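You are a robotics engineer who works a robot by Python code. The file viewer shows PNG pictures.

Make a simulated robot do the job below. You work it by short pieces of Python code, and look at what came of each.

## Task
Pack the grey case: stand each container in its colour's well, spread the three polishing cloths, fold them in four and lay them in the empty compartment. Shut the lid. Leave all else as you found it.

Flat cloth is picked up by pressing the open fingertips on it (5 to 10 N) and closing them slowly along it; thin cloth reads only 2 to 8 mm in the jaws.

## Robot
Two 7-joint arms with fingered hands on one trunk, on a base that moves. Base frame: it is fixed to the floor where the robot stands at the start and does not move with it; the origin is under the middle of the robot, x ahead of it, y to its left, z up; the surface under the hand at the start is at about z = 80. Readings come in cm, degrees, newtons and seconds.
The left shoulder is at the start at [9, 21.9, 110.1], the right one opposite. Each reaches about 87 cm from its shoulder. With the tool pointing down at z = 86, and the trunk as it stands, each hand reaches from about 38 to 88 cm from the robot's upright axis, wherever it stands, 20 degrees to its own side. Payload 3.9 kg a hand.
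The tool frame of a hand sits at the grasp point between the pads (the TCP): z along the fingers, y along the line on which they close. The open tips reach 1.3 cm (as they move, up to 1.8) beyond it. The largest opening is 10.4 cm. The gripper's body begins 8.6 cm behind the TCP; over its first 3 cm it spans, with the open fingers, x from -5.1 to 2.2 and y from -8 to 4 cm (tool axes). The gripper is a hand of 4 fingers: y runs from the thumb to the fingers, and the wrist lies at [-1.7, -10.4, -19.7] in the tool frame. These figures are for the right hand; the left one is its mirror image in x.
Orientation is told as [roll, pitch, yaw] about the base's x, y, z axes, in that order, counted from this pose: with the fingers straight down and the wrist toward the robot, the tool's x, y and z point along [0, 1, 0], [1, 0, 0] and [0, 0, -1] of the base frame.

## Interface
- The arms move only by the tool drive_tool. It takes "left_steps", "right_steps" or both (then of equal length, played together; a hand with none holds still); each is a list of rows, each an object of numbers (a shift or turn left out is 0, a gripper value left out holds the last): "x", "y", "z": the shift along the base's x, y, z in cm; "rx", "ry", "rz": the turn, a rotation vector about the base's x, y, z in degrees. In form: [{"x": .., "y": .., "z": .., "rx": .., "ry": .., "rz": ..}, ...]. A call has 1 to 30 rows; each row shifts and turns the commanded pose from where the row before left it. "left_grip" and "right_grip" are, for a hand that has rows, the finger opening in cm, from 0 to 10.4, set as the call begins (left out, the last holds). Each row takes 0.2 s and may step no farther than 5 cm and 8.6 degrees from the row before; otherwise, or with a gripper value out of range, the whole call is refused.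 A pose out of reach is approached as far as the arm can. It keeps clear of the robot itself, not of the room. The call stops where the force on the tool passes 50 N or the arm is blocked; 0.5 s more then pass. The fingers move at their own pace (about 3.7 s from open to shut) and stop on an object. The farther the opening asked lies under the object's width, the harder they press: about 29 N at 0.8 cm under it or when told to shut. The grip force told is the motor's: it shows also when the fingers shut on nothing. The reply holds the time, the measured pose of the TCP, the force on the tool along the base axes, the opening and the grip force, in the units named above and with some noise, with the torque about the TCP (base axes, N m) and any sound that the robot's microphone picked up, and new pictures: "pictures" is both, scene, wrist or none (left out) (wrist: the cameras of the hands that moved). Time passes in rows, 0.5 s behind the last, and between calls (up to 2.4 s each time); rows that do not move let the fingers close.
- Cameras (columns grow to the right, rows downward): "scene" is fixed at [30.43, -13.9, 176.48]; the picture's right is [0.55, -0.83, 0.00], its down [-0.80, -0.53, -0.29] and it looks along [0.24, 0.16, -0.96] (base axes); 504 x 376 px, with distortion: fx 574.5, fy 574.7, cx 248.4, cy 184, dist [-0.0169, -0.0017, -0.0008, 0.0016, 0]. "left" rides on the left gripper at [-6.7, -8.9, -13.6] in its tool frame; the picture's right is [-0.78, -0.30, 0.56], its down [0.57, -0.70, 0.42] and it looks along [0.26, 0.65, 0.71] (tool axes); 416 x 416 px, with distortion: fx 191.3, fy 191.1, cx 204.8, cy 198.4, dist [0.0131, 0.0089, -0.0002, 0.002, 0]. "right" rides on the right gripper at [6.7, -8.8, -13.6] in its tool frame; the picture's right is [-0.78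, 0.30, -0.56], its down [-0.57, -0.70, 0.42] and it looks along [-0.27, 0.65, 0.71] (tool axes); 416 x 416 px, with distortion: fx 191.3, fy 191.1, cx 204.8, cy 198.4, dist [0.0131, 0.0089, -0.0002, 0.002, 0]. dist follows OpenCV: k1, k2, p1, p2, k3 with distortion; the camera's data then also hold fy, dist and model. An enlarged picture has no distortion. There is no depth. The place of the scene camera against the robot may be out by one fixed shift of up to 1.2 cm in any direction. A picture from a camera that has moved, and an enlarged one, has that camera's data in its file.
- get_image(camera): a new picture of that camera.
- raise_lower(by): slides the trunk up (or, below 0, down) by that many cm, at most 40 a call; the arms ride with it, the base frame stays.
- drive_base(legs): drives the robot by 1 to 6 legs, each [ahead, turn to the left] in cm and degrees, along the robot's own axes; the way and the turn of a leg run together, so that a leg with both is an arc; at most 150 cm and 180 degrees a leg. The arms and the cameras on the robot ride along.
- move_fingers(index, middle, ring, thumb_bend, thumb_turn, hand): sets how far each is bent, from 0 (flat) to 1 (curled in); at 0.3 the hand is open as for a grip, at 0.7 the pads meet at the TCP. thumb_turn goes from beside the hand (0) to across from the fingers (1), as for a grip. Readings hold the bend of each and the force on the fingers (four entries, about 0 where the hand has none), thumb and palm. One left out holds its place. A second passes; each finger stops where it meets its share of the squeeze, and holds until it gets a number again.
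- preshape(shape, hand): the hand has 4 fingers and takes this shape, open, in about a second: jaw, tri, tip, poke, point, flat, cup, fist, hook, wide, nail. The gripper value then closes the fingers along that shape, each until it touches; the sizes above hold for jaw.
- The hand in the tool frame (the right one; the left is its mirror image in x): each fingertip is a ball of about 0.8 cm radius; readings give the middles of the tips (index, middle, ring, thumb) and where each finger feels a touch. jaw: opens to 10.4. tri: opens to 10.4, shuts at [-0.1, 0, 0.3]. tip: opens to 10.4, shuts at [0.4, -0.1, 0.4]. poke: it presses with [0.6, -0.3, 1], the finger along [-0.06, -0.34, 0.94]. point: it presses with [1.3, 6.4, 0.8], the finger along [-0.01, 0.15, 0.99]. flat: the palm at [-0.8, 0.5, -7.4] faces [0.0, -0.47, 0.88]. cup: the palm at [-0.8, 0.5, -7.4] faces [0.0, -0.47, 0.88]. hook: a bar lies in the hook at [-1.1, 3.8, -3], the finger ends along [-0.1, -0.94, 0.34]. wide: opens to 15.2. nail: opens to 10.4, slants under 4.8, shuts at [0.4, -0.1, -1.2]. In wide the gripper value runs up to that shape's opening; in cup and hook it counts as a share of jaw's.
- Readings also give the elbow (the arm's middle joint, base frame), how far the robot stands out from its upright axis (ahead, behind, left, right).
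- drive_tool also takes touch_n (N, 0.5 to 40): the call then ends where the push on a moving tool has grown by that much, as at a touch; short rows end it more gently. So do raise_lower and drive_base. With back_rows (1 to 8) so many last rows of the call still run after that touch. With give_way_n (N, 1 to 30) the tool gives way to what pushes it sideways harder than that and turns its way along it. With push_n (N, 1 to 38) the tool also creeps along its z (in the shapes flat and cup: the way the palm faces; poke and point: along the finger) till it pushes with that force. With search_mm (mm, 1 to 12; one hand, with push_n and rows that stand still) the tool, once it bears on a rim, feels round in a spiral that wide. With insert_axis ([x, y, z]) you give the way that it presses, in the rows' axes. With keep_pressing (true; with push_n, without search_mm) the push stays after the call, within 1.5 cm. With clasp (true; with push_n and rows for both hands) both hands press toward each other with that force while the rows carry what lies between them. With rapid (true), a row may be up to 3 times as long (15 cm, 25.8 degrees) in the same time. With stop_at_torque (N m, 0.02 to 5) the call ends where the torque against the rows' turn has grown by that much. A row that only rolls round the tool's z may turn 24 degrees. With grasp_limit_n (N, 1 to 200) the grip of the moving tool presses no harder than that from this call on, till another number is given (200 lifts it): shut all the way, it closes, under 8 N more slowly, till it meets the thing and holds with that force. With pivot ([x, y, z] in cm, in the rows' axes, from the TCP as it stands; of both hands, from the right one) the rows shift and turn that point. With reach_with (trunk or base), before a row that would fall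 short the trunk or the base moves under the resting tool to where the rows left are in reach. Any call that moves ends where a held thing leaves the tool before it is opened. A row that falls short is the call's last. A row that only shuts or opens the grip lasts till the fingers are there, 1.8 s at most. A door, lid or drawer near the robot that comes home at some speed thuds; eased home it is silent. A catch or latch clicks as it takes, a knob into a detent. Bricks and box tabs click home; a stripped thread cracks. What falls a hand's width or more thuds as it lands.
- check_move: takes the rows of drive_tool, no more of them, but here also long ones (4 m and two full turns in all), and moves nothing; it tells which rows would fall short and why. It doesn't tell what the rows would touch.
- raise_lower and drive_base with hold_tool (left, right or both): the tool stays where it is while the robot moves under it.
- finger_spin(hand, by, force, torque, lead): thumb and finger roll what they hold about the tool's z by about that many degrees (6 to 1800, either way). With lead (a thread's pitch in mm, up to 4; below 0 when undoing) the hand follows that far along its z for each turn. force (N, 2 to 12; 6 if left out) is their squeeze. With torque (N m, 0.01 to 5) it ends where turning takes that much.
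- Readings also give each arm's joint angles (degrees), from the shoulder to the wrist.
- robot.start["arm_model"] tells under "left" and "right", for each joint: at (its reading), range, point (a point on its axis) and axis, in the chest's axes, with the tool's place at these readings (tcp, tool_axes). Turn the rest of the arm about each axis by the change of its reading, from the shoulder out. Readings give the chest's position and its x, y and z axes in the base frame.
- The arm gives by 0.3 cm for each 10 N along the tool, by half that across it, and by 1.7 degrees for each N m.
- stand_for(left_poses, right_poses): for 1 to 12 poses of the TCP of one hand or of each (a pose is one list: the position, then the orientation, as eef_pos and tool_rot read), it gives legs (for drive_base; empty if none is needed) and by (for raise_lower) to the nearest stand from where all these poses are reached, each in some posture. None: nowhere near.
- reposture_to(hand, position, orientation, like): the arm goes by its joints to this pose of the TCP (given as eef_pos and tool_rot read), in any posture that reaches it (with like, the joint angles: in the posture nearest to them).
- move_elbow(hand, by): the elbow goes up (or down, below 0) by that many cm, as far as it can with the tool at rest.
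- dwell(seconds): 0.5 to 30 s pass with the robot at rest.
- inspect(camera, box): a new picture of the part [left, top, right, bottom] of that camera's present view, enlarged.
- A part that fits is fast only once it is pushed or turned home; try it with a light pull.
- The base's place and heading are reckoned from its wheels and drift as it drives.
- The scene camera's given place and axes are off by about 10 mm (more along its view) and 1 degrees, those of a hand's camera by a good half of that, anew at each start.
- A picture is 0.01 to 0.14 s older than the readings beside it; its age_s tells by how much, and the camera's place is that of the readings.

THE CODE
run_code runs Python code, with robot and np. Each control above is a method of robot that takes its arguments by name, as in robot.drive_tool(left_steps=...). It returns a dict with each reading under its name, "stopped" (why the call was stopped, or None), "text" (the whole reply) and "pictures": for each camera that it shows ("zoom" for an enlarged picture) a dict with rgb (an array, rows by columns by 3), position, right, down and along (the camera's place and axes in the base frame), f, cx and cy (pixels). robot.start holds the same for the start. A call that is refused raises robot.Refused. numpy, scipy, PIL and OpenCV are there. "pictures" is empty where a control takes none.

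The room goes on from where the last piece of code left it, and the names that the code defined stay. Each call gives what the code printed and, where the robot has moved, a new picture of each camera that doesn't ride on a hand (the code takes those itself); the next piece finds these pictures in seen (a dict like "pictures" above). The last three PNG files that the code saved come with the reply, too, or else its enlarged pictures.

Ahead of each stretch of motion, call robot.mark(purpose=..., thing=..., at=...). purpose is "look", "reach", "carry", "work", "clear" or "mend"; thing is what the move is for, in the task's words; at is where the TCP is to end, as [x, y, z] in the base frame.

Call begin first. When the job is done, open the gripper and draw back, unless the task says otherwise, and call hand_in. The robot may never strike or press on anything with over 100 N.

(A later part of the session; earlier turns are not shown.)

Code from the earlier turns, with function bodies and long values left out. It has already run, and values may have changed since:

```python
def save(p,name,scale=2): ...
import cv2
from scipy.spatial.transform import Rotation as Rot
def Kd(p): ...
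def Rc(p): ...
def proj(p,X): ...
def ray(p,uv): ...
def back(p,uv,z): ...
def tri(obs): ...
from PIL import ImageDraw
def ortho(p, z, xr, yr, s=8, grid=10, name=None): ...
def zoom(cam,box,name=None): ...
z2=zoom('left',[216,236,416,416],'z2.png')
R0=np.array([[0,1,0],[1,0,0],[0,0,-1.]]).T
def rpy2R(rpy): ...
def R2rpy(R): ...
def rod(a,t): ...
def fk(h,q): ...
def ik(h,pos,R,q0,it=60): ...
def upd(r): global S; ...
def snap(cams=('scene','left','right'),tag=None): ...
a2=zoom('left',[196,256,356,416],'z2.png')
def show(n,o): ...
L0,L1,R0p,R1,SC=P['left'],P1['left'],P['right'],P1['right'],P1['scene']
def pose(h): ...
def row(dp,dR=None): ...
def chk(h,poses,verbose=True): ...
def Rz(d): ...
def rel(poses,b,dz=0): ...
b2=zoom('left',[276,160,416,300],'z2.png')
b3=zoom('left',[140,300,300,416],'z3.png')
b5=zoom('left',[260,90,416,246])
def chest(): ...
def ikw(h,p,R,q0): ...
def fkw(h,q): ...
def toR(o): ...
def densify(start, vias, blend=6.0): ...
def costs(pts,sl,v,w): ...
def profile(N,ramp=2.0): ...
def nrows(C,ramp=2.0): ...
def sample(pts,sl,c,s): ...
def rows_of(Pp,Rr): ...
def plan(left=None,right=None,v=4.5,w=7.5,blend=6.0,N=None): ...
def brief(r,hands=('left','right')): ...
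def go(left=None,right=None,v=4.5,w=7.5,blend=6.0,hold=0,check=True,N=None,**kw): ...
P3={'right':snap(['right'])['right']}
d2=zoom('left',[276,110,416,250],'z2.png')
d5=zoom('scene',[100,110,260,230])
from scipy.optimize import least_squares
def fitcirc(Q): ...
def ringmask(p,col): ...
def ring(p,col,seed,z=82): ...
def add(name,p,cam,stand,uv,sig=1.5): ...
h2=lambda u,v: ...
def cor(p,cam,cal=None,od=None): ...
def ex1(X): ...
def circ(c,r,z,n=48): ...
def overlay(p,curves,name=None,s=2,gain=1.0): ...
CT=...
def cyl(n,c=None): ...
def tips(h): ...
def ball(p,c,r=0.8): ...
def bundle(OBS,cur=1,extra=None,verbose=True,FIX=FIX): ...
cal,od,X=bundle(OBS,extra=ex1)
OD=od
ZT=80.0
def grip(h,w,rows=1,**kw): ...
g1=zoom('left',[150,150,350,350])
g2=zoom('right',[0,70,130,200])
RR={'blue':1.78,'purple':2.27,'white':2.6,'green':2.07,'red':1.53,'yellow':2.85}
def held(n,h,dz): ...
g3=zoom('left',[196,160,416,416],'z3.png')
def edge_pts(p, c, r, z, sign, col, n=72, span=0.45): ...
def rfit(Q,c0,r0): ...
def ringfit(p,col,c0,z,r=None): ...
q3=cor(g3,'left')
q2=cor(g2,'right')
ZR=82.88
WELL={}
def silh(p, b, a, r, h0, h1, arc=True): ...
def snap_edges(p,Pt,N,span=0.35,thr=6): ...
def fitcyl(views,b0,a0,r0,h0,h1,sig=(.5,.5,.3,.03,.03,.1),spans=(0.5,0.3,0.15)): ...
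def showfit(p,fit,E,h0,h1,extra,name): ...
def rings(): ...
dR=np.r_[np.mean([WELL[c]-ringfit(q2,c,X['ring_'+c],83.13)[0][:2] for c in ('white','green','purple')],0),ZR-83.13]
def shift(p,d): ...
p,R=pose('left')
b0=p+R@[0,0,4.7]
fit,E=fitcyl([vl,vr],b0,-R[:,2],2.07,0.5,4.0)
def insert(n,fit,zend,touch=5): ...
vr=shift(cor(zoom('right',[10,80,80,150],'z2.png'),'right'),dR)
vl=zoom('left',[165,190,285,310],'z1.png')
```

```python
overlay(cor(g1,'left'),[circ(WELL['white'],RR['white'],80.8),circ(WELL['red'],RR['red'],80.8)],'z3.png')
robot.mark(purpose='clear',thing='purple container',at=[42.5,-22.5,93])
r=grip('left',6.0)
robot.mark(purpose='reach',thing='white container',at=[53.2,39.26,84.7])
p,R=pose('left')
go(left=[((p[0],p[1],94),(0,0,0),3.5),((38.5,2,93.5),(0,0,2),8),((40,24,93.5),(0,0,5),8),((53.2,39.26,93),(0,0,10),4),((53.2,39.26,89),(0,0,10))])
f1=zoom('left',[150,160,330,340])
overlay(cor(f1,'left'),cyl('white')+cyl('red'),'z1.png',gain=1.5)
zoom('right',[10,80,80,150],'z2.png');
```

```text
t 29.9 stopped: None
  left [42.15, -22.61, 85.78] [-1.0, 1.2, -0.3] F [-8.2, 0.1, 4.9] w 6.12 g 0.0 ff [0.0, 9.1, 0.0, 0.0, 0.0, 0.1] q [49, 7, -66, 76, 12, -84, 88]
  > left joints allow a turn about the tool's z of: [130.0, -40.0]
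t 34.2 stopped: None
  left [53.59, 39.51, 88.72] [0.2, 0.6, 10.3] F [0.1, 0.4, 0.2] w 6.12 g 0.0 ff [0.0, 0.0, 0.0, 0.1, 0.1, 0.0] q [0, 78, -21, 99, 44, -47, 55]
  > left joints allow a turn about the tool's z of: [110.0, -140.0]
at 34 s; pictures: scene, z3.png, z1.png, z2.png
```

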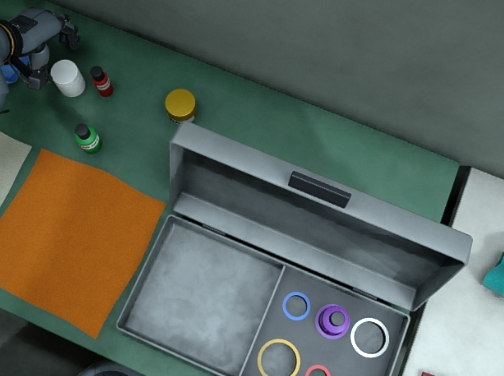

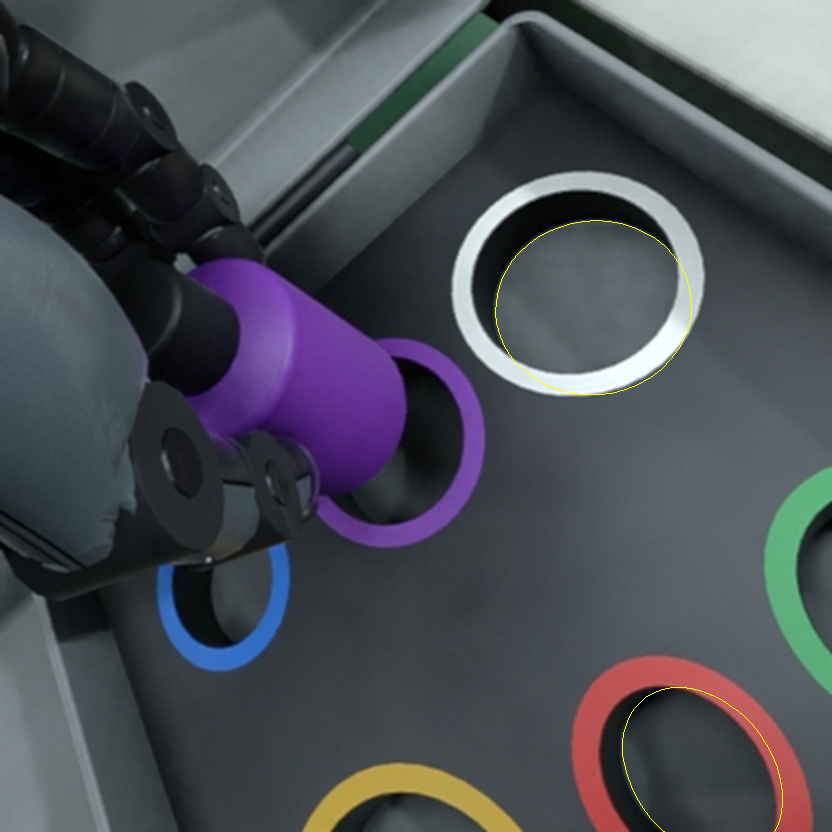

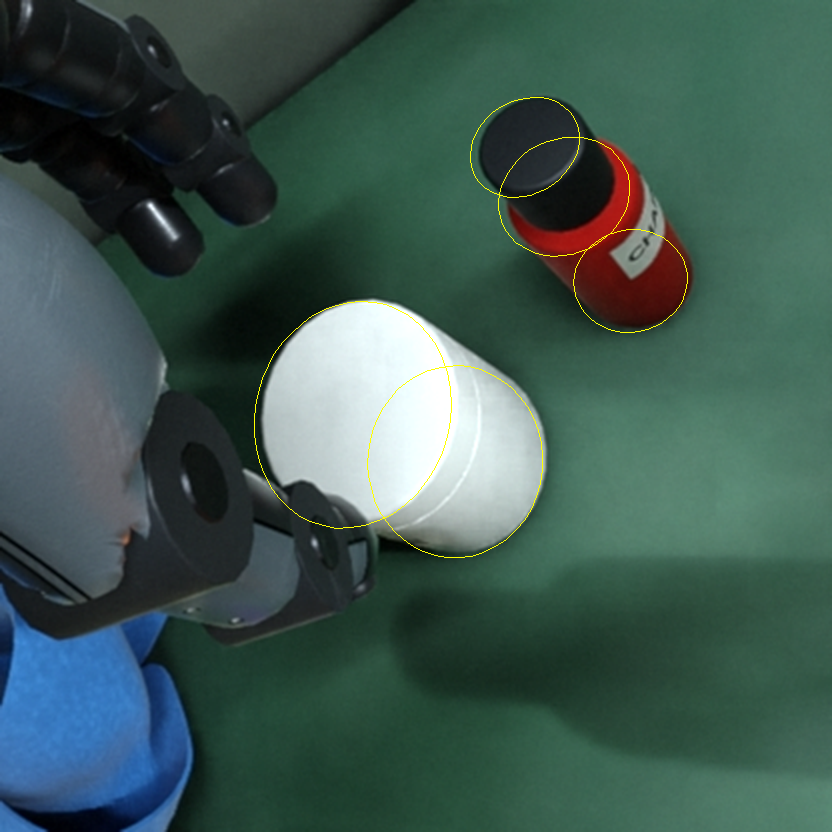

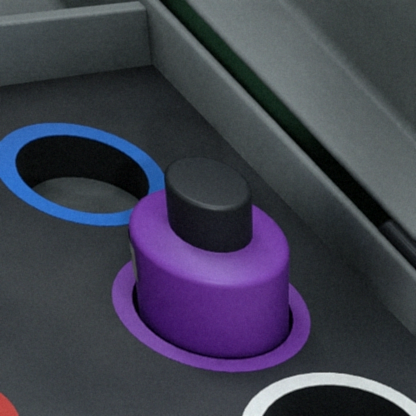

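```python
cw=back(cor(f1,'left'),h2(358,412),85.47)[0];print(cw)
robot.mark(purpose='reach',thing='white container',at=[53.15,39.15,85.0])
go(left=[((53.15,39.15,87.5),(0,0,10),1),((53.15,39.15,85.0),(0,0,10))],v=2,left_grip=6.6)
r=grip('left',0,grasp_limit_n=12);print(r['left_fingertips'])
f1=zoom('left',[150,160,330,340])
overlay(cor(f1,'left'),cyl('white'),'z1.png',gain=1.2)
# case geometry
G1=cor(g1,'left');G2=shift(cor(g2,'right'),dR)
show('rim corner',[(G1,h2(523,18)),(G2,h2(661,526))])
for z in (84.8,85.2):
    print(z,back(G1,[h2(268,262),h2(400,130),h2(500,28),h2(560,35),h2(830,228)],z).round(2).tolist())
    print(z,back(G2,[h2(440,275),h2(560,410),h2(650,510),h2(640,540),h2(200,745)],z).round(2).tolist())
print(back(G1,[h2(300,315),h2(530,75),h2(560,75),h2(800,245)],ZR).round(2).tolist())
```

```text
[53.04278573 39.01368896 85.47      ]
t 35.1 stopped: None
  left [53.19, 39.08, 84.93] [-0.1, -0.1, 9.8] F [0.1, 0.5, 0.0] w 6.61 g 0.0 ff [0.0, 0.1, 0.0, 0.0, 0.0, 0.0] q [0, 74, -23, 97, 38, -44, 56]
  > left joints allow a turn about the tool's z of: [30.0, -140.0]
t 37.5 stopped: None
  left [53.17, 39.1, 84.95] [-0.1, -0.1, 9.8] F [-0.2, 0.0, -0.2] w 3.99 g 12.2 ff [6.2, 5.2, 0.0, 0.1, 11.4, 0.0] q [0, 74, -23, 97, 38, -44, 56]
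  > left joints allow a turn about the tool's z of: [30.0, -140.0]
[[-0.85, 2.69, 0.38], [1.14, 2.56, 0.41], [2.97, -0.7, -6.33], [-0.05, -2.99, 0.25]]
rim corner [ 48.93 -31.99  85.88] [0.06 0.06]
84.8 [[47.92, -22.42, 84.8], [49.09, -27.71, 84.8], [50.0, -31.57, 84.8], [48.54, -32.57, 84.8], [40.56, -33.6, 84.8]]
84.8 [[48.07, -20.03, 84.8], [48.9, -26.06, 84.8], [49.56, -30.62, 84.8], [48.6, -31.66, 84.8], [34.68, -34.49, 84.8]]
85.2 [[47.61, -22.56, 85.2], [48.76, -27.74, 85.2], [49.65, -31.51, 85.2], [48.22, -32.49, 85.2], [40.42, -33.5, 85.2]]
85.2 [[47.87, -20.37, 85.2], [48.69, -26.35, 85.2], [49.35, -30.86, 85.2], [48.39, -31.89, 85.2], [34.62, -34.69, 85.2]]
[[47.02, -22.01, 82.88], [49.51, -31.59, 82.88], [48.88, -32.19, 82.88], [41.27, -33.42, 82.88]]
at 38 s; pictures: scene, z1.png
```

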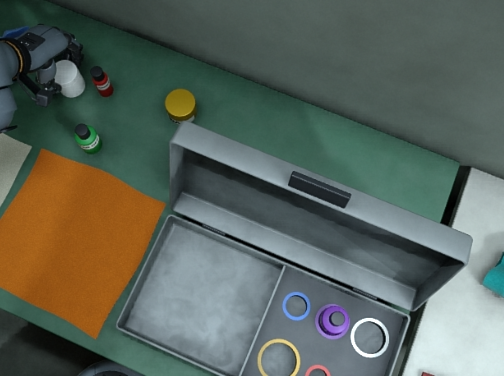

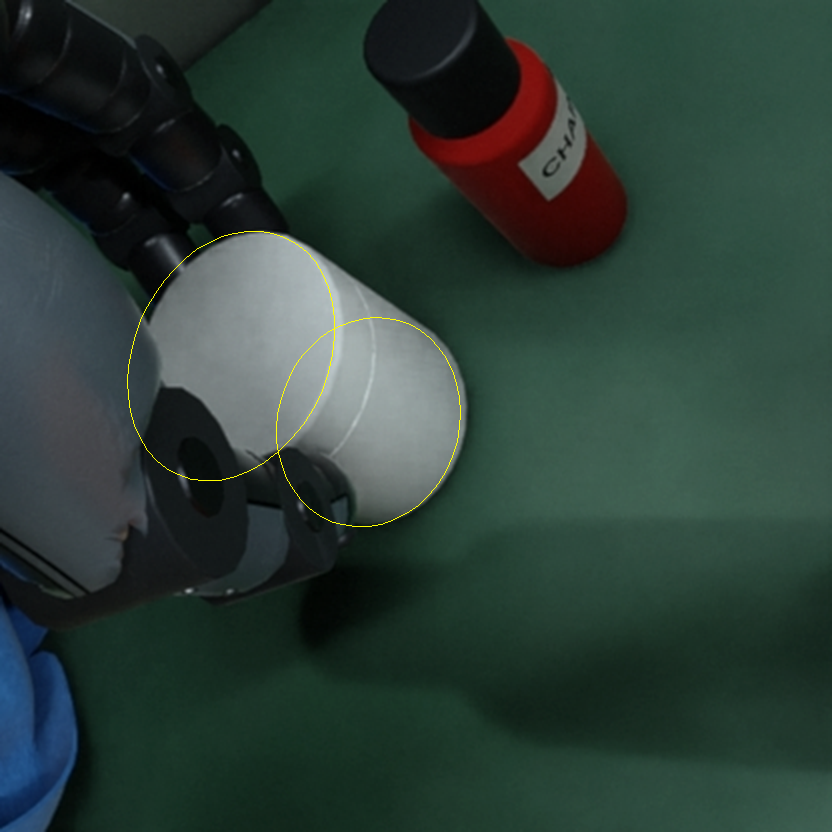

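```python
RS0={c:ringfit(q2,c,X['ring_'+c],83.13)[0][:2] for c in ('white','green','purple')}
WR={c:WELL[c].copy() for c in WELL}   # wells in the (shifted) right camera's frame, fixed
def boxaround(p,Pts,m=12):
    uv=proj(p,Pts);lo=uv.min(0)-m;hi=uv.max(0)+m;c=(lo+hi)/2;s=max((hi-lo).max(),70)/2
    H,W=p['rgb'].shape[:2];c=np.clip(c,s,[W-s,H-s])
    return [c[0]-s,c[1]-s,c[0]+s,c[1]+s]
def measure(n,dz,r0,h1,use_right=True):
    global WELL
    p,R=pose('left');b0=p+R@[0,0,dz]
    gl=cor(zoom('left',[180,140,416,416]),'left')
    ds={}
    for col in WELL:
        if col in DONE: continue
        o=ringfit(gl,col,WELL[col],ZR)
        if o and o[1]>25 and abs(o[0][2]-RR[col])<0.12 and o[2]<0.03: ds[col]=o[0][:2]-WELL[col];print(' ring',col,np.round(ds[col],2),round(o[0][2]-RR[col],2),o[1])
    d=ds[n] if n in ds else np.median(list(ds.values()),0)
    for col in WELL: WELL[col]=WELL[col]+d
    Pts=np.r_[circ(b0,r0+.6,b0[2]+h1),circ(WELL[n],r0+.6,ZR)]
    vl=cor(zoom('left',boxaround(snap(['left'])['left'],Pts)),'left');views=[vl]
    if use_right:
        dd=dR+np.r_[WELL[n]-WR[n],0]
        pr=shift(cor(snap(['right'])['right'],'right'),dd)
        views.append(shift(cor(zoom('right',boxaround(pr,Pts,4)),'right'),dd))
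    fit,E=fitcyl(views,b0+[0,0,0.2],-R[:,2],r0,0.5,h1,sig=(.3,.3,.15,.03,.03,.06))
    print('model',np.round(b0,2),'fit',[np.round(f,3) for f in fit],'well',np.round(WELL[n],2))
    for i,v in enumerate(views): showfit(v,fit,E[i],0.5,h1,rings(),'z%d.png'%(i+1))
    return fit
DONE={'purple'}
robot.mark(purpose='carry',thing='white container',at=[43.5,-29.0,85.8])
go(left=[((52.5,39,94.5),(0,0,10),4),((40,24,95),(0,0,8),8),((38,2,95),(0,0,8),8),((39,-20,95),(0,0,8),6),((43.5,-29,94),(0,0,8),3),((43.5,-29,89.7),(0,0,8))],hold=1)
fit=measure('white',4.95,2.35,4.0)
```

```text
t 42.2 stopped: None
  left [43.51, -29.11, 89.72] [0.0, 0.3, 7.8] F [0.1, 0.0, -0.7] w 3.88 g 12.3 ff [5.5, 5.6, 0.1, 0.0, 11.0, 0.1] q [71, -3, -79, 56, 34, -84, 102]
  > left joints allow a turn about the tool's z of: [120.0, -10.0]
 ring blue [-0.07 -0.02] -0.03 53
 ring green [-0.04  0.01] 0.01 68
 ring red [-0.02 -0.01] -0.01 72
 ring yellow [-0.01 -0.03] -0.02 44
model [ 43.48 -29.11  84.77] fit [array([ 43.436, -29.187,  85.184]), array([-0.002,  0.01 ,  1.   ]), np.float64(2.399)] well [ 43.5  -29.04]
at 42 s; pictures: scene, z1.png, z2.png
```

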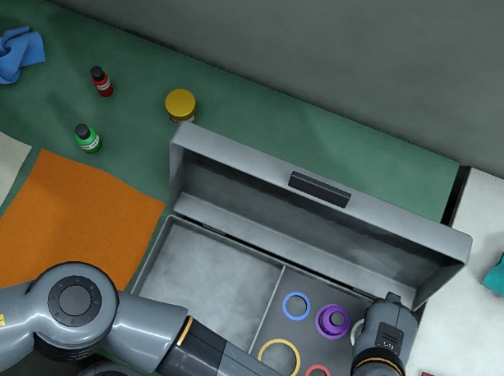

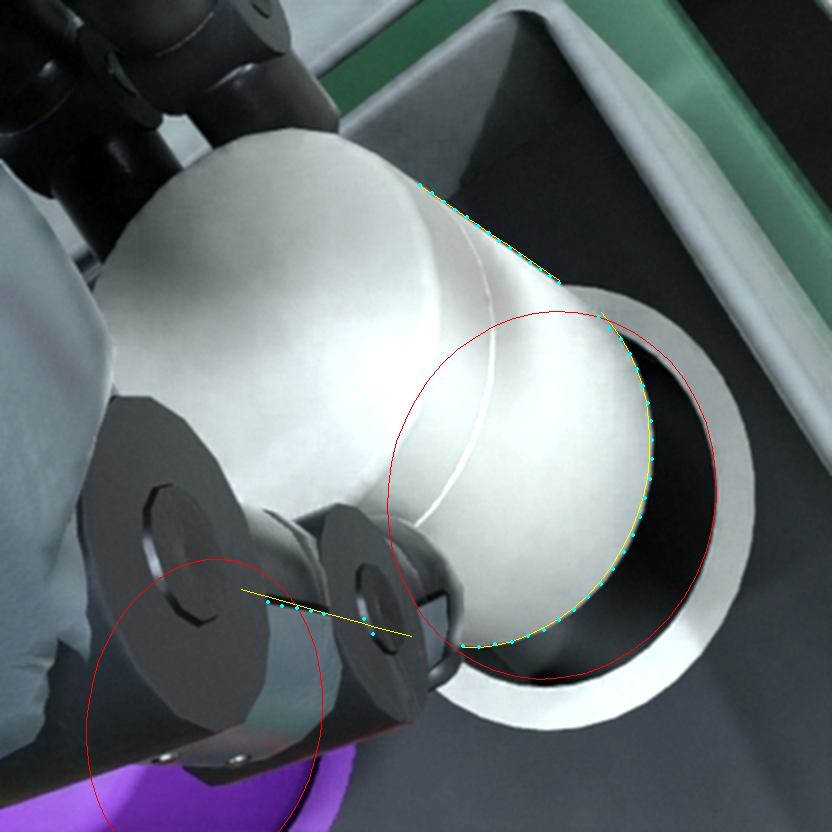

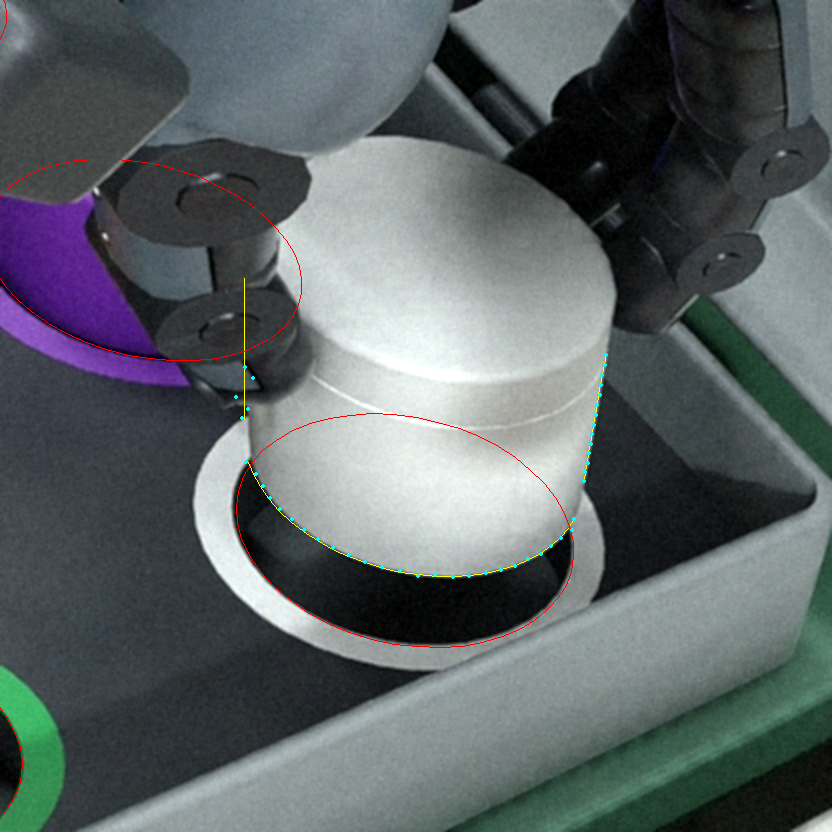

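```python
WELL['white']=WELL['white']+[-0.04,0]
r=insert('white',fit,85.2)
zoom('right',[30,90,110,170],'z2.png');zoom('left',[165,190,285,310],'z1.png');
```

```text
t 45.4 stopped: stopped in row 10 (left hand): the force on the tool changed by as much as was asked; the commanded pose now lies on the row's line, as far along as the tool got
  left [43.57, -28.99, 85.51] [0.7, 0.3, 8.2] F [-0.5, 0.8, 1.0] w 3.88 g 12.2 ff [5.6, 5.6, 0.1, 0.1, 11.4, 0.1] q [80, -5, -98, 52, 52, -74, 110]
  > left joints allow a turn about the tool's z of: [70.0, -10.0]
  > stopped in row 10 (left hand): the force on the tool changed by as much as was asked; the commanded pose now lies on the row's line, as far along as the tool got
aim [ 43.54 -29.01  88.42]
at 45 s; pictures: scene, z2.png, z1.png
```

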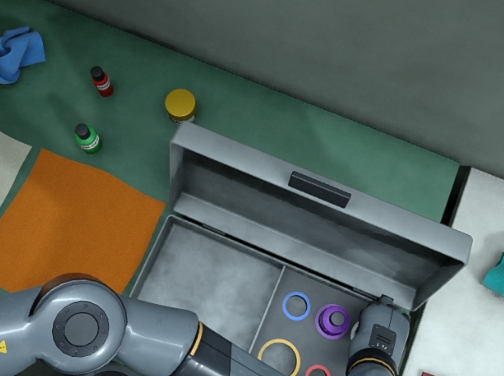

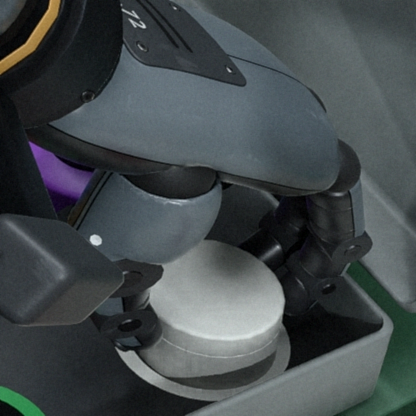

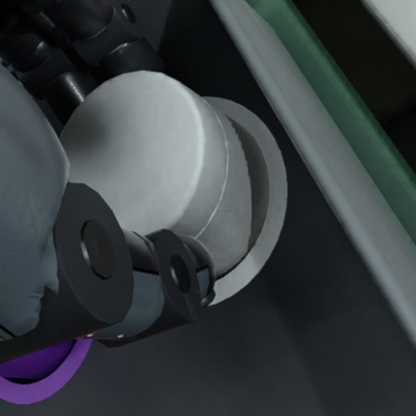

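```python
C0=lambda p,c: cor(p,c,None,OD[0])
lid={}
lid['A']=show('A',[(cor(d5,'scene'),h2(445,198)),(C0(z2,'left'),(280,308)),(C0(L1,'left'),h2(720,680))])
lid['B']=show('B',[(cor(d5,'scene'),h2(528,66)),(C0(z2,'left'),(193,183)),(C0(a2,'left'),(337,144)),(cor(P3['left'],'left'),h2(754,100))])
lid['C']=show('C',[(cor(d5,'scene'),h2(452,624)),(C0(z2,'left'),(378,352)),(cor(b3,'left'),(390,202))])
lid['Ar']=show('Ar',[(cor(SC,'scene'),h2(934,528)),(cor(b5,'left'),h2(634,118)),(cor(P3['right'],'right'),h2(308,150))])
lid['Br']=show('Br',[(cor(SC,'scene'),h2(943,475)),(cor(b5,'left'),h2(498,127)),(cor(P3['right'],'right'),h2(329,153))])
lid['Cr']=show('Cr',[(cor(SC,'scene'),h2(830,620)),(cor(b5,'left'),h2(742,462)),(cor(P3['right'],'right'),h2(222,300))])
lid['H1']=show('H1',[(cor(SC,'scene'),h2(579,370)),(cor(b2,'left'),(49,198))])
lid['H2']=show('H2',[(cor(SC,'scene'),h2(692,415)),(cor(b2,'left'),(129,89))])
lid['H3']=show('H3',[(cor(SC,'scene'),h2(588,344)),(cor(b2,'left'),(19,174))])
lid['H4']=show('H4',[(cor(SC,'scene'),h2(703,389)),(cor(b2,'left'),(103,60))])
TH=10.2
U=np.array([np.cos(np.radians(TH)),np.sin(np.radians(TH)),0]);V=np.array([-U[1],U[0],0])
uv_=lambda p: np.round([np.dot(p,U),np.dot(p,V),p[2]],2)
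for k in lid: print(k,uv_(lid[k]))
for n in CT: print(n,uv_(X[n]))
for z in (83,84,85,86): print('D',z,uv_(back(cor(d2,'left'),(352,186),z)[0]))
print('case corners',[uv_(x) for x in back(cor(SC,'scene'),[h2(340,430),h2(233,654),h2(570,533),h2(822,630)],85.9)])
```

```text
A [ 48.15   9.31 105.5 ] [0.22 0.24 0.37]
B [ 51.95  10.37 103.47] [0.04 0.24 0.12 0.17]
C [43.32  8.7  86.09] [0.11 0.04 0.07]
Ar [ 55.12 -30.66 105.18] [0.03 0.22 0.21]
Br [ 58.75 -29.81 104.38] [0.02 0.11 0.1 ]
Cr [ 50.64 -31.57  86.73] [0.14 0.39 0.26]
H1 [ 51.66  -6.75 104.93] [0.08 0.08]
H2 [ 53.11 -14.43 104.59] [0.17 0.17]
H3 [ 52.77  -6.52 107.29] [0.03 0.03]
H4 [ 54.   -14.14 107.53] [0.18 0.18]
A [ 49.03   0.64 105.5 ]
B [ 52.97   1.   103.47]
C [44.17  0.9  86.09]
Ar [ 48.82 -39.93 105.18]
Br [ 52.54 -39.75 104.38]
Cr [ 44.25 -40.04  86.73]
H1 [ 49.65 -15.79 104.93]
H2 [ 49.71 -23.61 104.59]
H3 [ 50.78 -15.77 107.29]
H4 [ 50.64 -23.48 107.53]
yellow [62.61  8.31 83.98]
white [59.31 29.22 85.47]
green [50.47 20.5  87.18]
red [60.9  23.03 87.59]
blue [53.08  4.02 87.88]
purple [49.5  36.02 87.63]
D 83 [48.98  0.26 83.  ]
D 84 [48.59  0.72 84.  ]
D 85 [48.21  1.19 85.  ]
D 86 [47.83  1.65 86.  ]
case corners [array([43.26,  0.93, 85.9 ]), array([24.07,  0.93, 85.9 ]), array([ 42.86, -19.3 ,  85.9 ]), array([ 43.54, -40.01,  85.9 ])]
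at 45 s; pictures: none, as the robot has not moved
```

```python
def W(u,v,z): return u*U+v*V+np.array([0,0,z],float)
def handmodel(h,wd=6.0,shape='tri'):
    sx=1 if h=='left' else -1;Sph=[];yy=wd/2+0.8
    def cap(a,b,r0,r1,n=5):
        for t in np.linspace(0,1,n): Sph.append(np.r_[np.array(a)*(1-t)+np.array(b)*t,r0*(1-t)+r1*t])
    for x in ((-1.1,1.1) if shape=='tri' else (-1.1,1.1,3.4)):
        cap((x,yy,.35),(x,max(yy+1.0,3.5),-3),.8,1.1);cap((x,max(yy+1.0,3.5),-3),(x,3.3,-8),1.1,1.3)
    cap((0,-yy,.3),(0,-max(yy+1.5,4.5),-3.5),.8,1.4);cap((0,-max(yy+1.5,4.5),-3.5),(0,-5,-8.5),1.4,2.4)
    for x in (-0.7,1.5,3.6):
        for y in np.linspace(-6.5,2.5,5): Sph.append([x,y,-10.1,1.6])
    cap((1.4,-2,-12),(1.7,-10.4,-19.7),3.8,4.2);Sph.append([1.7,-10.4,-19.7,6])
    cap((-7,-9.7,-14.5),(-1.5,-8,-17),2.6,1.5)
    A=np.array(Sph,float);A[:,0]*=sx;return A
def boxdist(Pts,c,ax,half):
    d=np.abs((Pts-c)@ax.T)-half;return np.linalg.norm(np.maximum(d,0),axis=1)+np.minimum(d.max(1),0)
la=np.radians(14.3);Lup=np.sin(la)*U+np.array([0,0,np.cos(la)]);Lbk=np.cos(la)*U-np.array([0,0,np.sin(la)])
LIDBOX=(W(43.9,-19.5,86)+10*Lup+2.15*Lbk,np.array([Lup,Lbk,V]),np.array([10.1,2.2,20.8]))
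def clear(h,p,R,wd=6,shape='tri',box=None):
    A=handmodel(h,wd,shape);Pw=A[:,:3]@R.T+p
    d=boxdist(Pw,*(box or LIDBOX))-A[:,3];i=d.argmin();return round(d[i],2),A[i,:3].round(1).tolist()
def ori(yaw,lean=0,pitch=0):
    # lean>0: the hand's top goes to its left; pitch>0: the top goes toward the wrist side
    return Rz(yaw)@Rot.from_euler('y',-pitch,degrees=True).as_matrix()@Rot.from_euler('x',-lean,degrees=True).as_matrix()@R0
b=X['blue']
for yaw in (10,-10,-25,-40):
    for lean in (0,15,25):
        R=ori(yaw,lean)
        print(yaw,lean,[clear('left',np.r_[b[:2],z],R,5.5) for z in (85,90)],clear('left',np.r_[b[:2],91]+4*V,R,5.5), np.round(ikw('left',np.r_[b[:2],85],R,[20,50,-30,100,25,-60,55])[0]))
```

```text
10 0 [(np.float64(0.31), [1.5, -4.1, -13.9]), (np.float64(0.31), [1.5, -4.1, -13.9])] (np.float64(2.69), [-7.0, -9.7, -14.5]) [ 17.  44. -36. 104.  11. -74.  69.]
10 15 [(np.float64(1.52), [-7.0, -9.7, -14.5]), (np.float64(1.86), [0.0, -3.6, 0.3])] (np.float64(4.14), [-7.0, -9.7, -14.5]) [  8.  45. -28. 107.  16. -60.  71.]
10 25 [(np.float64(2.17), [0.0, -3.6, 0.3]), (np.float64(1.81), [0.0, -3.6, 0.3])] (np.float64(5.8), [0.0, -3.6, 0.3]) [  3.  45. -23. 107.  20. -50.  70.]
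-10 0 [(np.float64(0.95), [1.4, -2.0, -12.0]), (np.float64(0.64), [-0.7, 0.2, -10.1])] (np.float64(4.33), [-0.7, 2.5, -10.1]) [ 15.  51. -35. 106.  22. -61.  51.]
-10 15 [(np.float64(2.98), [-7.0, -9.7, -14.5]), (np.float64(3.09), [0.0, -3.6, 0.3])] (np.float64(6.72), [-1.1, 3.3, -8.0]) [ 11.  53. -28. 105.  36. -49.  47.]
-10 25 [(np.float64(3.34), [0.0, -3.6, 0.3]), (np.float64(3.04), [0.0, -3.6, 0.3])] (np.float64(6.75), [-1.1, 3.6, 0.4]) [  8.  54. -25. 103.  49. -42.  43.]
-25 0 [(np.float64(1.31), [-0.7, 0.2, -10.1]), (np.float64(0.58), [-0.7, 0.2, -10.1])] (np.float64(3.68), [-0.7, 2.5, -10.1]) [ 17.  56. -36. 106.  35. -52.  35.]
-25 15 [(np.float64(3.91), [-0.7, 0.2, -10.1]), (np.float64(3.19), [-0.7, 0.2, -10.1])] (np.float64(5.84), [-1.1, 3.6, 0.4]) [ 16.  58. -31. 102.  56. -44.  26.]
-25 25 [(np.float64(4.26), [0.0, -3.6, 0.3]), (np.float64(3.92), [0.0, -3.6, 0.3])] (np.float64(5.81), [-1.1, 3.6, 0.4]) [ 16.  59. -30.  98.  74. -41.  17.]
-40 0 [(np.float64(1.24), [-0.7, 0.2, -10.1]), (np.float64(0.52), [-0.7, 2.5, -10.1])] (np.float64(3.02), [-1.1, 3.3, -8.0]) [ 20.  61. -39. 104.  52. -45.  15.]
-40 15 [(np.float64(3.85), [-0.7, 0.2, -10.1]), (np.float64(2.98), [-0.7, 2.5, -10.1])] (np.float64(4.85), [-1.1, 4.2, -4.2]) [ 23.  61. -35.  96.  78. -45.   1.]
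-40 25 [(np.float64(5.15), [0.0, -3.6, 0.3]), (np.float64(4.07), [-1.1, 3.6, 0.4])] (np.float64(4.86), [-1.1, 3.6, 0.4]) [ 25.  60. -34.  88.  94. -49.  -9.]
at 45 s; pictures: none, as the robot has not moved
```

```python
def pathclear(h,vias,wd=6,shape='tri',blend=6.0):
    pts,sl=densify(pose(h),vias,blend);Rs=sl(pts[:,3].clip(0,pts[-1,3])).as_matrix()
    c=[clear(h,pts[i,:3],Rs[i],wd,shape)+(pts[i,:3].round(1).tolist(),) for i in range(0,len(pts),3)]
    m=min(c,key=lambda x:x[0]);print('lid clearance',m);return m[0]
p,R=pose('left');Rb=ori(-10,15)
vias=[((p[0]-0.3,p[1],94),(0,0,5),3.5),((38.5,-15,93.5),(0,0,0),6),((37.5,8,93),ori(-5,8),6),((43,19,92.5),Rb,4),((50.5,16.5,91.5),Rb,2),((51.5,13.45,90.2),Rb)]
pathclear('left',vias,5.1)
robot.mark(purpose='clear',thing='white container',at=[43.3,-29,94])
r=grip('left',5.1);DONE.add('white')
robot.mark(purpose='reach',thing='blue container',at=[51.5,13.45,84.9])
go(left=vias)
f1=zoom('left',[150,160,330,340])
overlay(cor(f1,'left'),cyl('blue'),'z1.png',gain=1.5)
zoom('right',[10,80,110,180],'z2.png');
```

```text
lid clearance (np.float64(0.9), [-1.1, 4.4, -3.0], [39.2, 11.1, 92.9])
t 46.8 stopped: None
  left [43.57, -29.03, 85.46] [0.8, 0.3, 8.1] F [-0.3, 0.4, 0.2] w 5.09 g 0.0 ff [0.1, 0.2, 0.1, 0.1, 0.1, 0.1] q [80, -5, -98, 52, 52, -74, 110]
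  > left joints allow a turn about the tool's z of: [70.0, -10.0]
t 50.5 stopped: None
  left [51.52, 13.47, 90.23] [-15.0, 0.2, -9.9] F [0.0, 0.2, -0.4] w 5.13 g 0.0 ff [0.1, 0.0, 0.0, 0.1, 0.0, 0.0] q [70, 84, -105, 112, 30, -22, 97]
  > left joints allow a turn about the tool's z of: [360.0, -160.0]
at 51 s; pictures: scene, z1.png, z2.png
```

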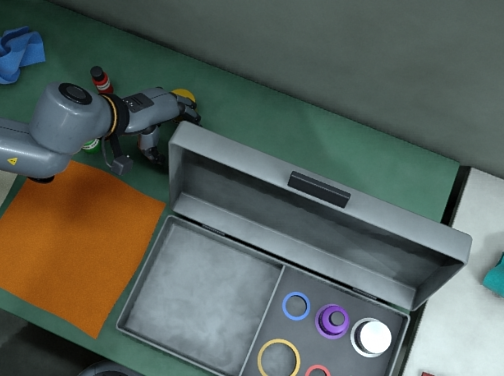

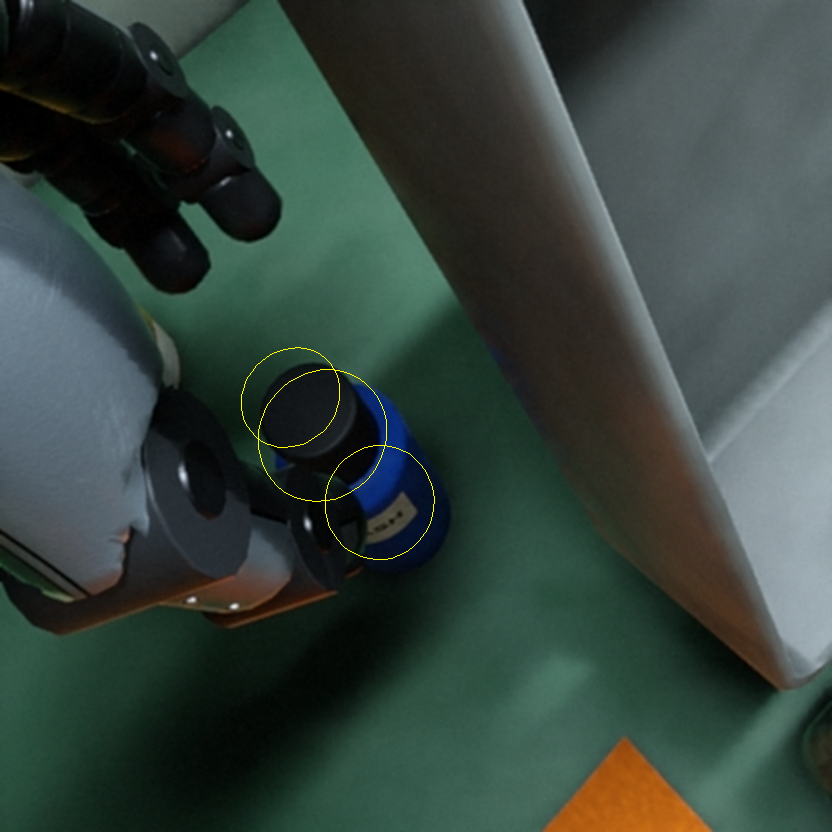

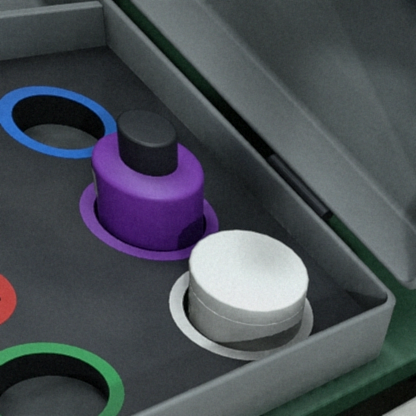

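```python
F1=cor(f1,'left')
for z in (87.5,87.88): print(z,back(F1,h2(308,409),z),back(F1,h2(625,737),z-7.7)-X['or_fr'])
cb=back(F1,h2(308,409),87.8)[0]
overlay(F1,cyl('blue',cb),'z1.png',gain=2)
```

```text
87.5 [[51.23798635 13.19521813 87.5       ]] [[-0.38905347 -0.28512479 -0.38392548]]
87.88 [[51.04556406 13.16902781 87.88      ]] [[-0.41412396 -0.27677943 -0.00392548]]
at 51 s; pictures: z1.png
```

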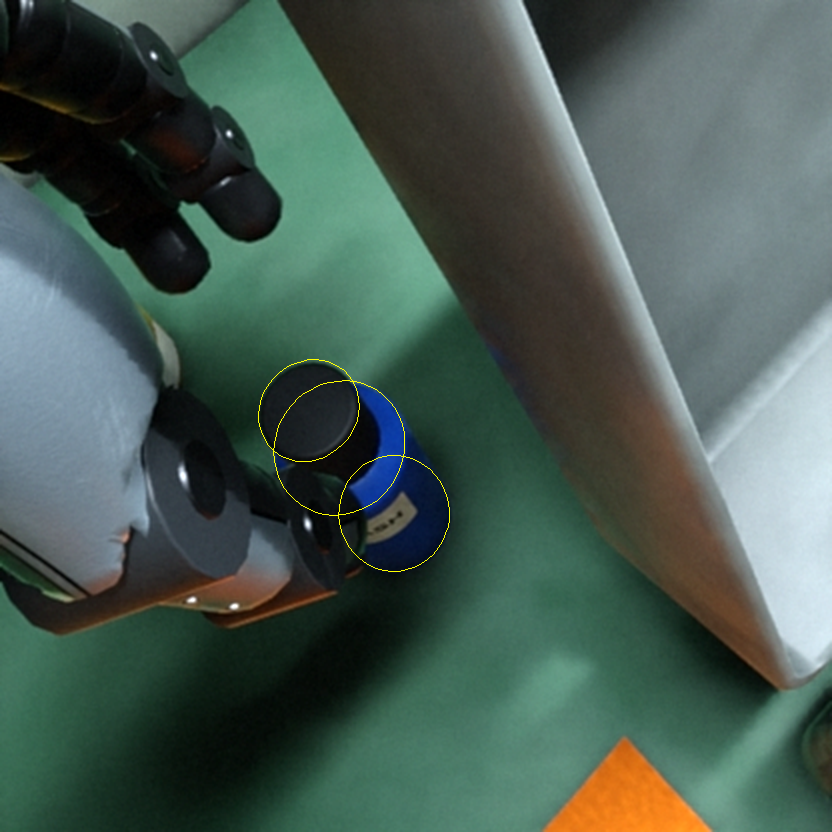

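```python
robot.mark(purpose='reach',thing='blue container',at=[51.15,13.27,84.9])
go(left=[((51.15,13.27,88.5),Rb,1),((51.15,13.27,84.9),Rb)],v=2)
r=grip('left',0,grasp_limit_n=12);print(r['left_fingertips'])
def setheld(c):
    global HB,HA
    p,R=pose('left');HB=R.T@(np.r_[c[:2],ZT]-p);HA=R.T@np.array([0,0,1.])
setheld(cb)
f1=zoom('left',[150,160,330,340])
overlay(cor(f1,'left'),cyl('blue',cb),'z1.png',gain=2)
```

```text
t 51.7 stopped: None
  left [51.06, 13.31, 84.82] [-15.4, -0.2, -9.9] F [-0.3, 0.4, -0.4] w 5.13 g 0.0 ff [0.0, 0.1, 0.1, 0.1, 0.1, 0.0] q [58, 79, -98, 105, 18, -20, 105]
  > left joints allow a turn about the tool's z of: [140.0, -170.0]
t 53.6 stopped: None
  left [51.09, 13.3, 84.82] [-15.4, -0.2, -9.8] F [-0.1, 0.3, -0.3] w 2.36 g 12.2 ff [7.0, 5.2, 0.0, 0.0, 12.3, 0.0] q [58, 79, -98, 105, 18, -20, 105]
  > left joints allow a turn about the tool's z of: [140.0, -170.0]
[[-0.75, 1.91, 0.41], [1.13, 1.77, 0.33], [3.0, -0.74, -5.88], [-0.01, -2.24, 0.25]]
at 54 s; pictures: scene, z1.png
```

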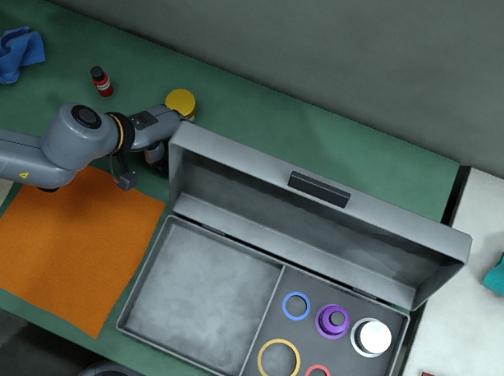

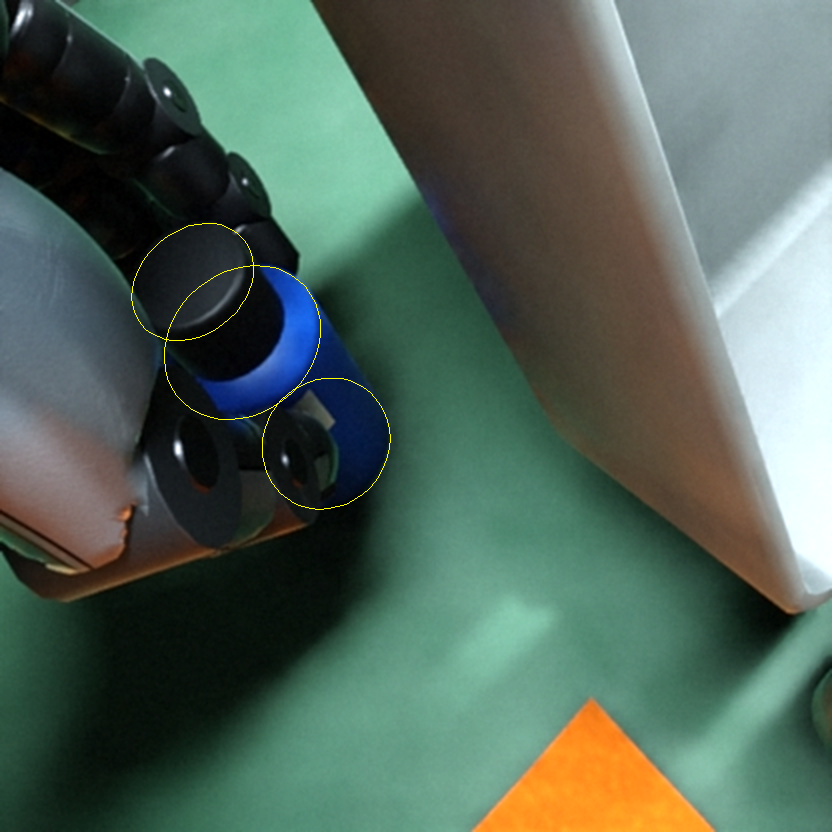

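```python
def measure(n,r0,h1,use_right=True):
    global WELL
    p,R=pose('left');b0=p+R@HB;a0=R@HA
    gl=cor(zoom('left',[180,140,416,416]),'left')
    ds={}
    for col in WELL:
        if col in DONE: continue
        o=ringfit(gl,col,WELL[col],ZR)
        if o and o[1]>20 and abs(o[0][2]-RR[col])<0.12 and o[2]<0.03: ds[col]=o[0][:2]-WELL[col];print(' ring',col,np.round(ds[col],2),round(o[0][2]-RR[col],2),o[1])
    d=ds[n] if n in ds else np.median(list(ds.values()),0) if ds else np.zeros(2)
    for col in WELL: WELL[col]=WELL[col]+d
    Pts=np.r_[circ(b0,r0+.6,b0[2]+h1),circ(WELL[n],r0+.6,ZR)]
    vl=cor(zoom('left',boxaround(snap(['left'])['left'],Pts)),'left');views=[vl]
    if use_right:
        dd=dR+np.r_[WELL[n]-WR[n],0]
        pr=shift(cor(snap(['right'])['right'],'right'),dd)
        views.append(shift(cor(zoom('right',boxaround(pr,Pts,4)),'right'),dd))
    fit,E=fitcyl(views,b0+[0,0,0.3],a0,r0,0.5,h1,sig=(.3,.3,.15,.03,.03,.06))
    print('model',np.round(b0,2),'fit',[np.round(f,3) for f in fit],'well',np.round(WELL[n],2))
    for i,v in enumerate(views): showfit(v,fit,E[i],0.5,h1,rings(),'z%d.png'%(i+1))
    global VIEWS;VIEWS=views
    return fit
Rw=ori(5,15)
vias=[((50.3,15.5,91),Rb,3),((40,19,93),Rb,5),((35,7,93),ori(-3,15),6),((37.5,-10,93.5),Rw,5),((41.3,-16.6,93),Rw,2.5),((41.3,-16.6,89.6),Rw)]
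if pathclear('left',vias,2.4)>1.2:
    robot.mark(purpose='carry',thing='blue container',at=[41.3,-16.7,85.6])
    go(left=vias,hold=1)
    fit=measure('blue',1.52,4.2)
```

```text
lid clearance (np.float64(2.85), [1.1, 3.5, -3.0], [41.3, -16.6, 89.6])
t 57.0 stopped: None
  left [41.33, -16.61, 89.73] [-14.8, -0.1, 4.9] F [-0.1, 0.0, -0.8] w 2.24 g 12.1 ff [7.2, 4.7, 0.0, 0.0, 11.9, 0.0] q [73, 37, -96, 107, 29, -72, 129]
  > left joints allow a turn about the tool's z of: [360.0, -80.0]
 ring blue [-0.18  0.37] 0.1 35
 ring green [-0.14  0.46] -0.01 47
 ring red [-0.16  0.4 ] -0.01 72
 ring yellow [-0.21  0.36] 0.01 72
model [ 41.35 -16.68  84.91] fit [array([ 41.16 , -16.848,  85.478]), array([0.001, 0.024, 1.   ]), np.float64(1.557)] well [ 41.09 -16.37]
at 57 s; pictures: scene, z1.png, z2.png
```

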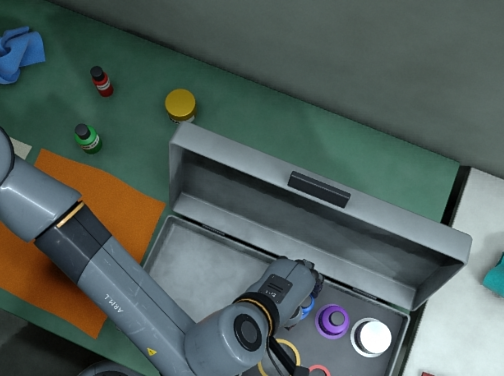

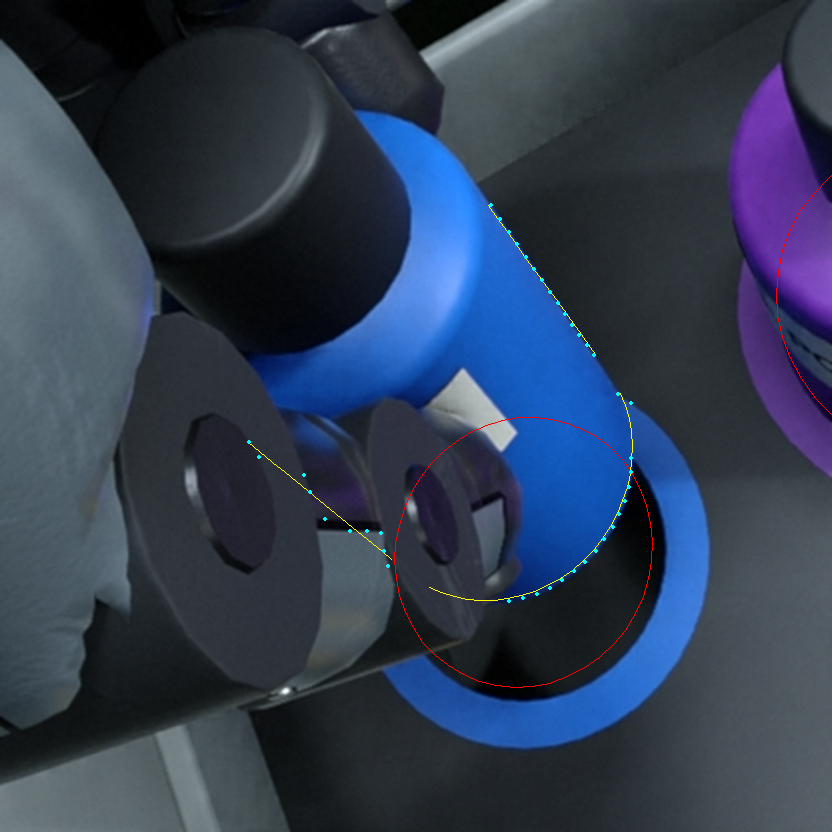

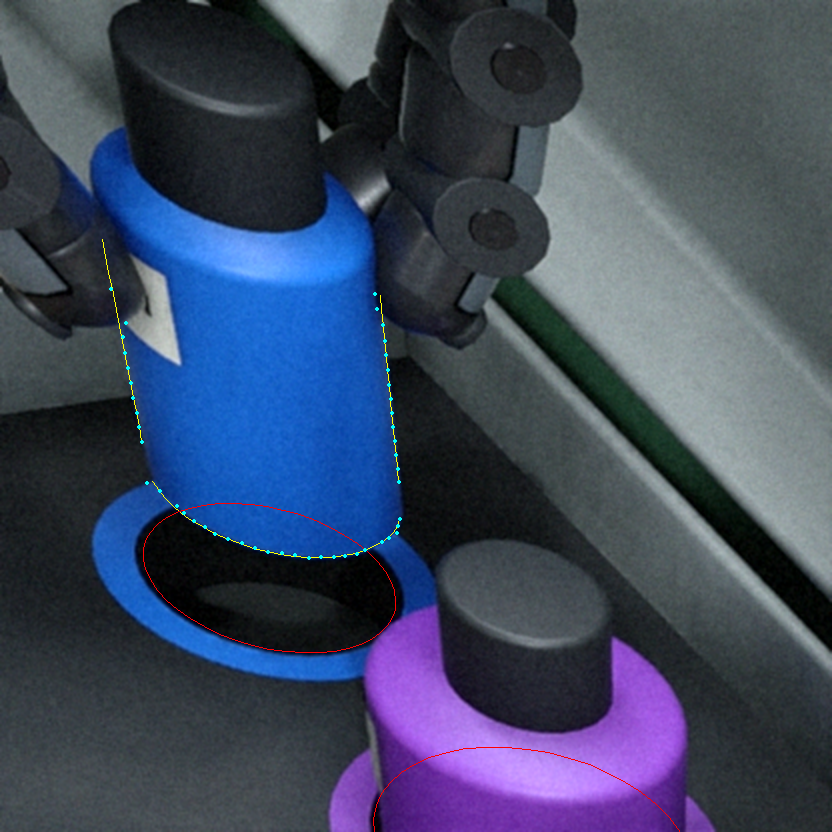

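```python
RR['blue']=1.7
r=insert('blue',fit,85.0)
zoom('right',[0,65,80,145],'z2.png');zoom('left',[165,190,285,310],'z1.png');
```

```text
t 59.8 stopped: stopped in row 9 (left hand): the force on the tool changed by as much as was asked; the commanded pose now lies on the row's line, as far along as the tool got
  left [41.27, -16.27, 85.39] [-13.3, -0.2, 4.8] F [0.1, 0.1, 0.2] w 2.24 g 12.3 ff [7.5, 4.6, 0.0, 0.0, 12.2, 0.1] q [70, 34, -99, 102, 26, -70, 130]
  > left joints allow a turn about the tool's z of: [350.0, -100.0]
  > stopped in row 9 (left hand): the force on the tool changed by as much as was asked; the commanded pose now lies on the row's line, as far along as the tool got
aim [ 41.25 -16.23  88.14]
at 60 s; pictures: scene, z2.png, z1.png
```

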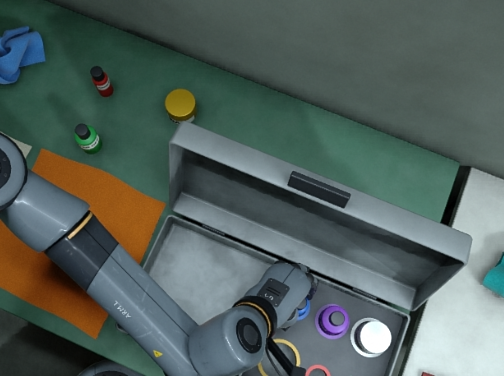

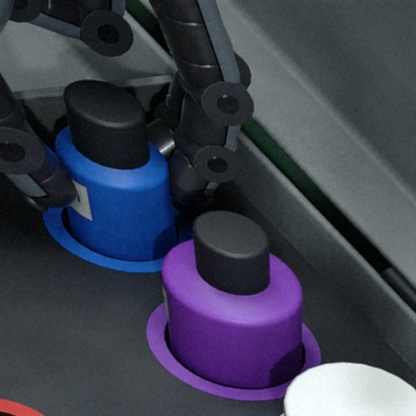

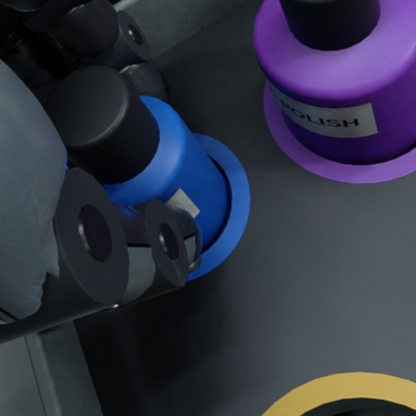

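```python
p,R=pose('left');g=X['green']
vias=[((p[0]-0.2,p[1],93.5),R,3.5),((37,3,93.5),ori(3,5),7),((39,21,93.5),ori(0,0),6),((g[0],g[1],93),ori(0,0),2.5),((g[0],g[1],90.2),ori(0,0))]
if pathclear('left',vias,4.2)>1.2:
    robot.mark(purpose='clear',thing='blue container',at=[p[0],p[1],93.5])
    r=grip('left',4.2);DONE.add('blue')
    robot.mark(purpose='reach',thing='green container',at=[g[0],g[1],86.8])
    go(left=vias)
    f1=zoom('left',[150,160,330,340]);F1=cor(f1,'left')
    overlay(F1,cyl('green'),'z1.png',gain=1.7)
```

```text
lid clearance (np.float64(1.42), [1.1, 3.9, -3.0], [41.3, -16.3, 85.4])
t 61.3 stopped: None
  left [41.23, -16.28, 85.37] [-13.3, -0.2, 4.8] F [-2.0, -0.1, -0.1] w 4.03 g 0.0 ff [0.0, 1.6, 0.1, 0.0, 0.1, 0.0] q [70, 33, -99, 102, 26, -70, 130]
  > left joints allow a turn about the tool's z of: [350.0, -100.0]
t 64.9 stopped: None
  left [46.06, 29.23, 90.23] [-0.4, -0.2, -0.1] F [-0.3, -0.2, -0.1] w 4.14 g 0.1 ff [0.0, 0.1, 0.1, 0.0, 0.0, 0.1] q [61, 104, -104, 123, 21, -31, 95]
  > left joints allow a turn about the tool's z of: [20.0, -110.0]
at 65 s; pictures: scene, z1.png
```

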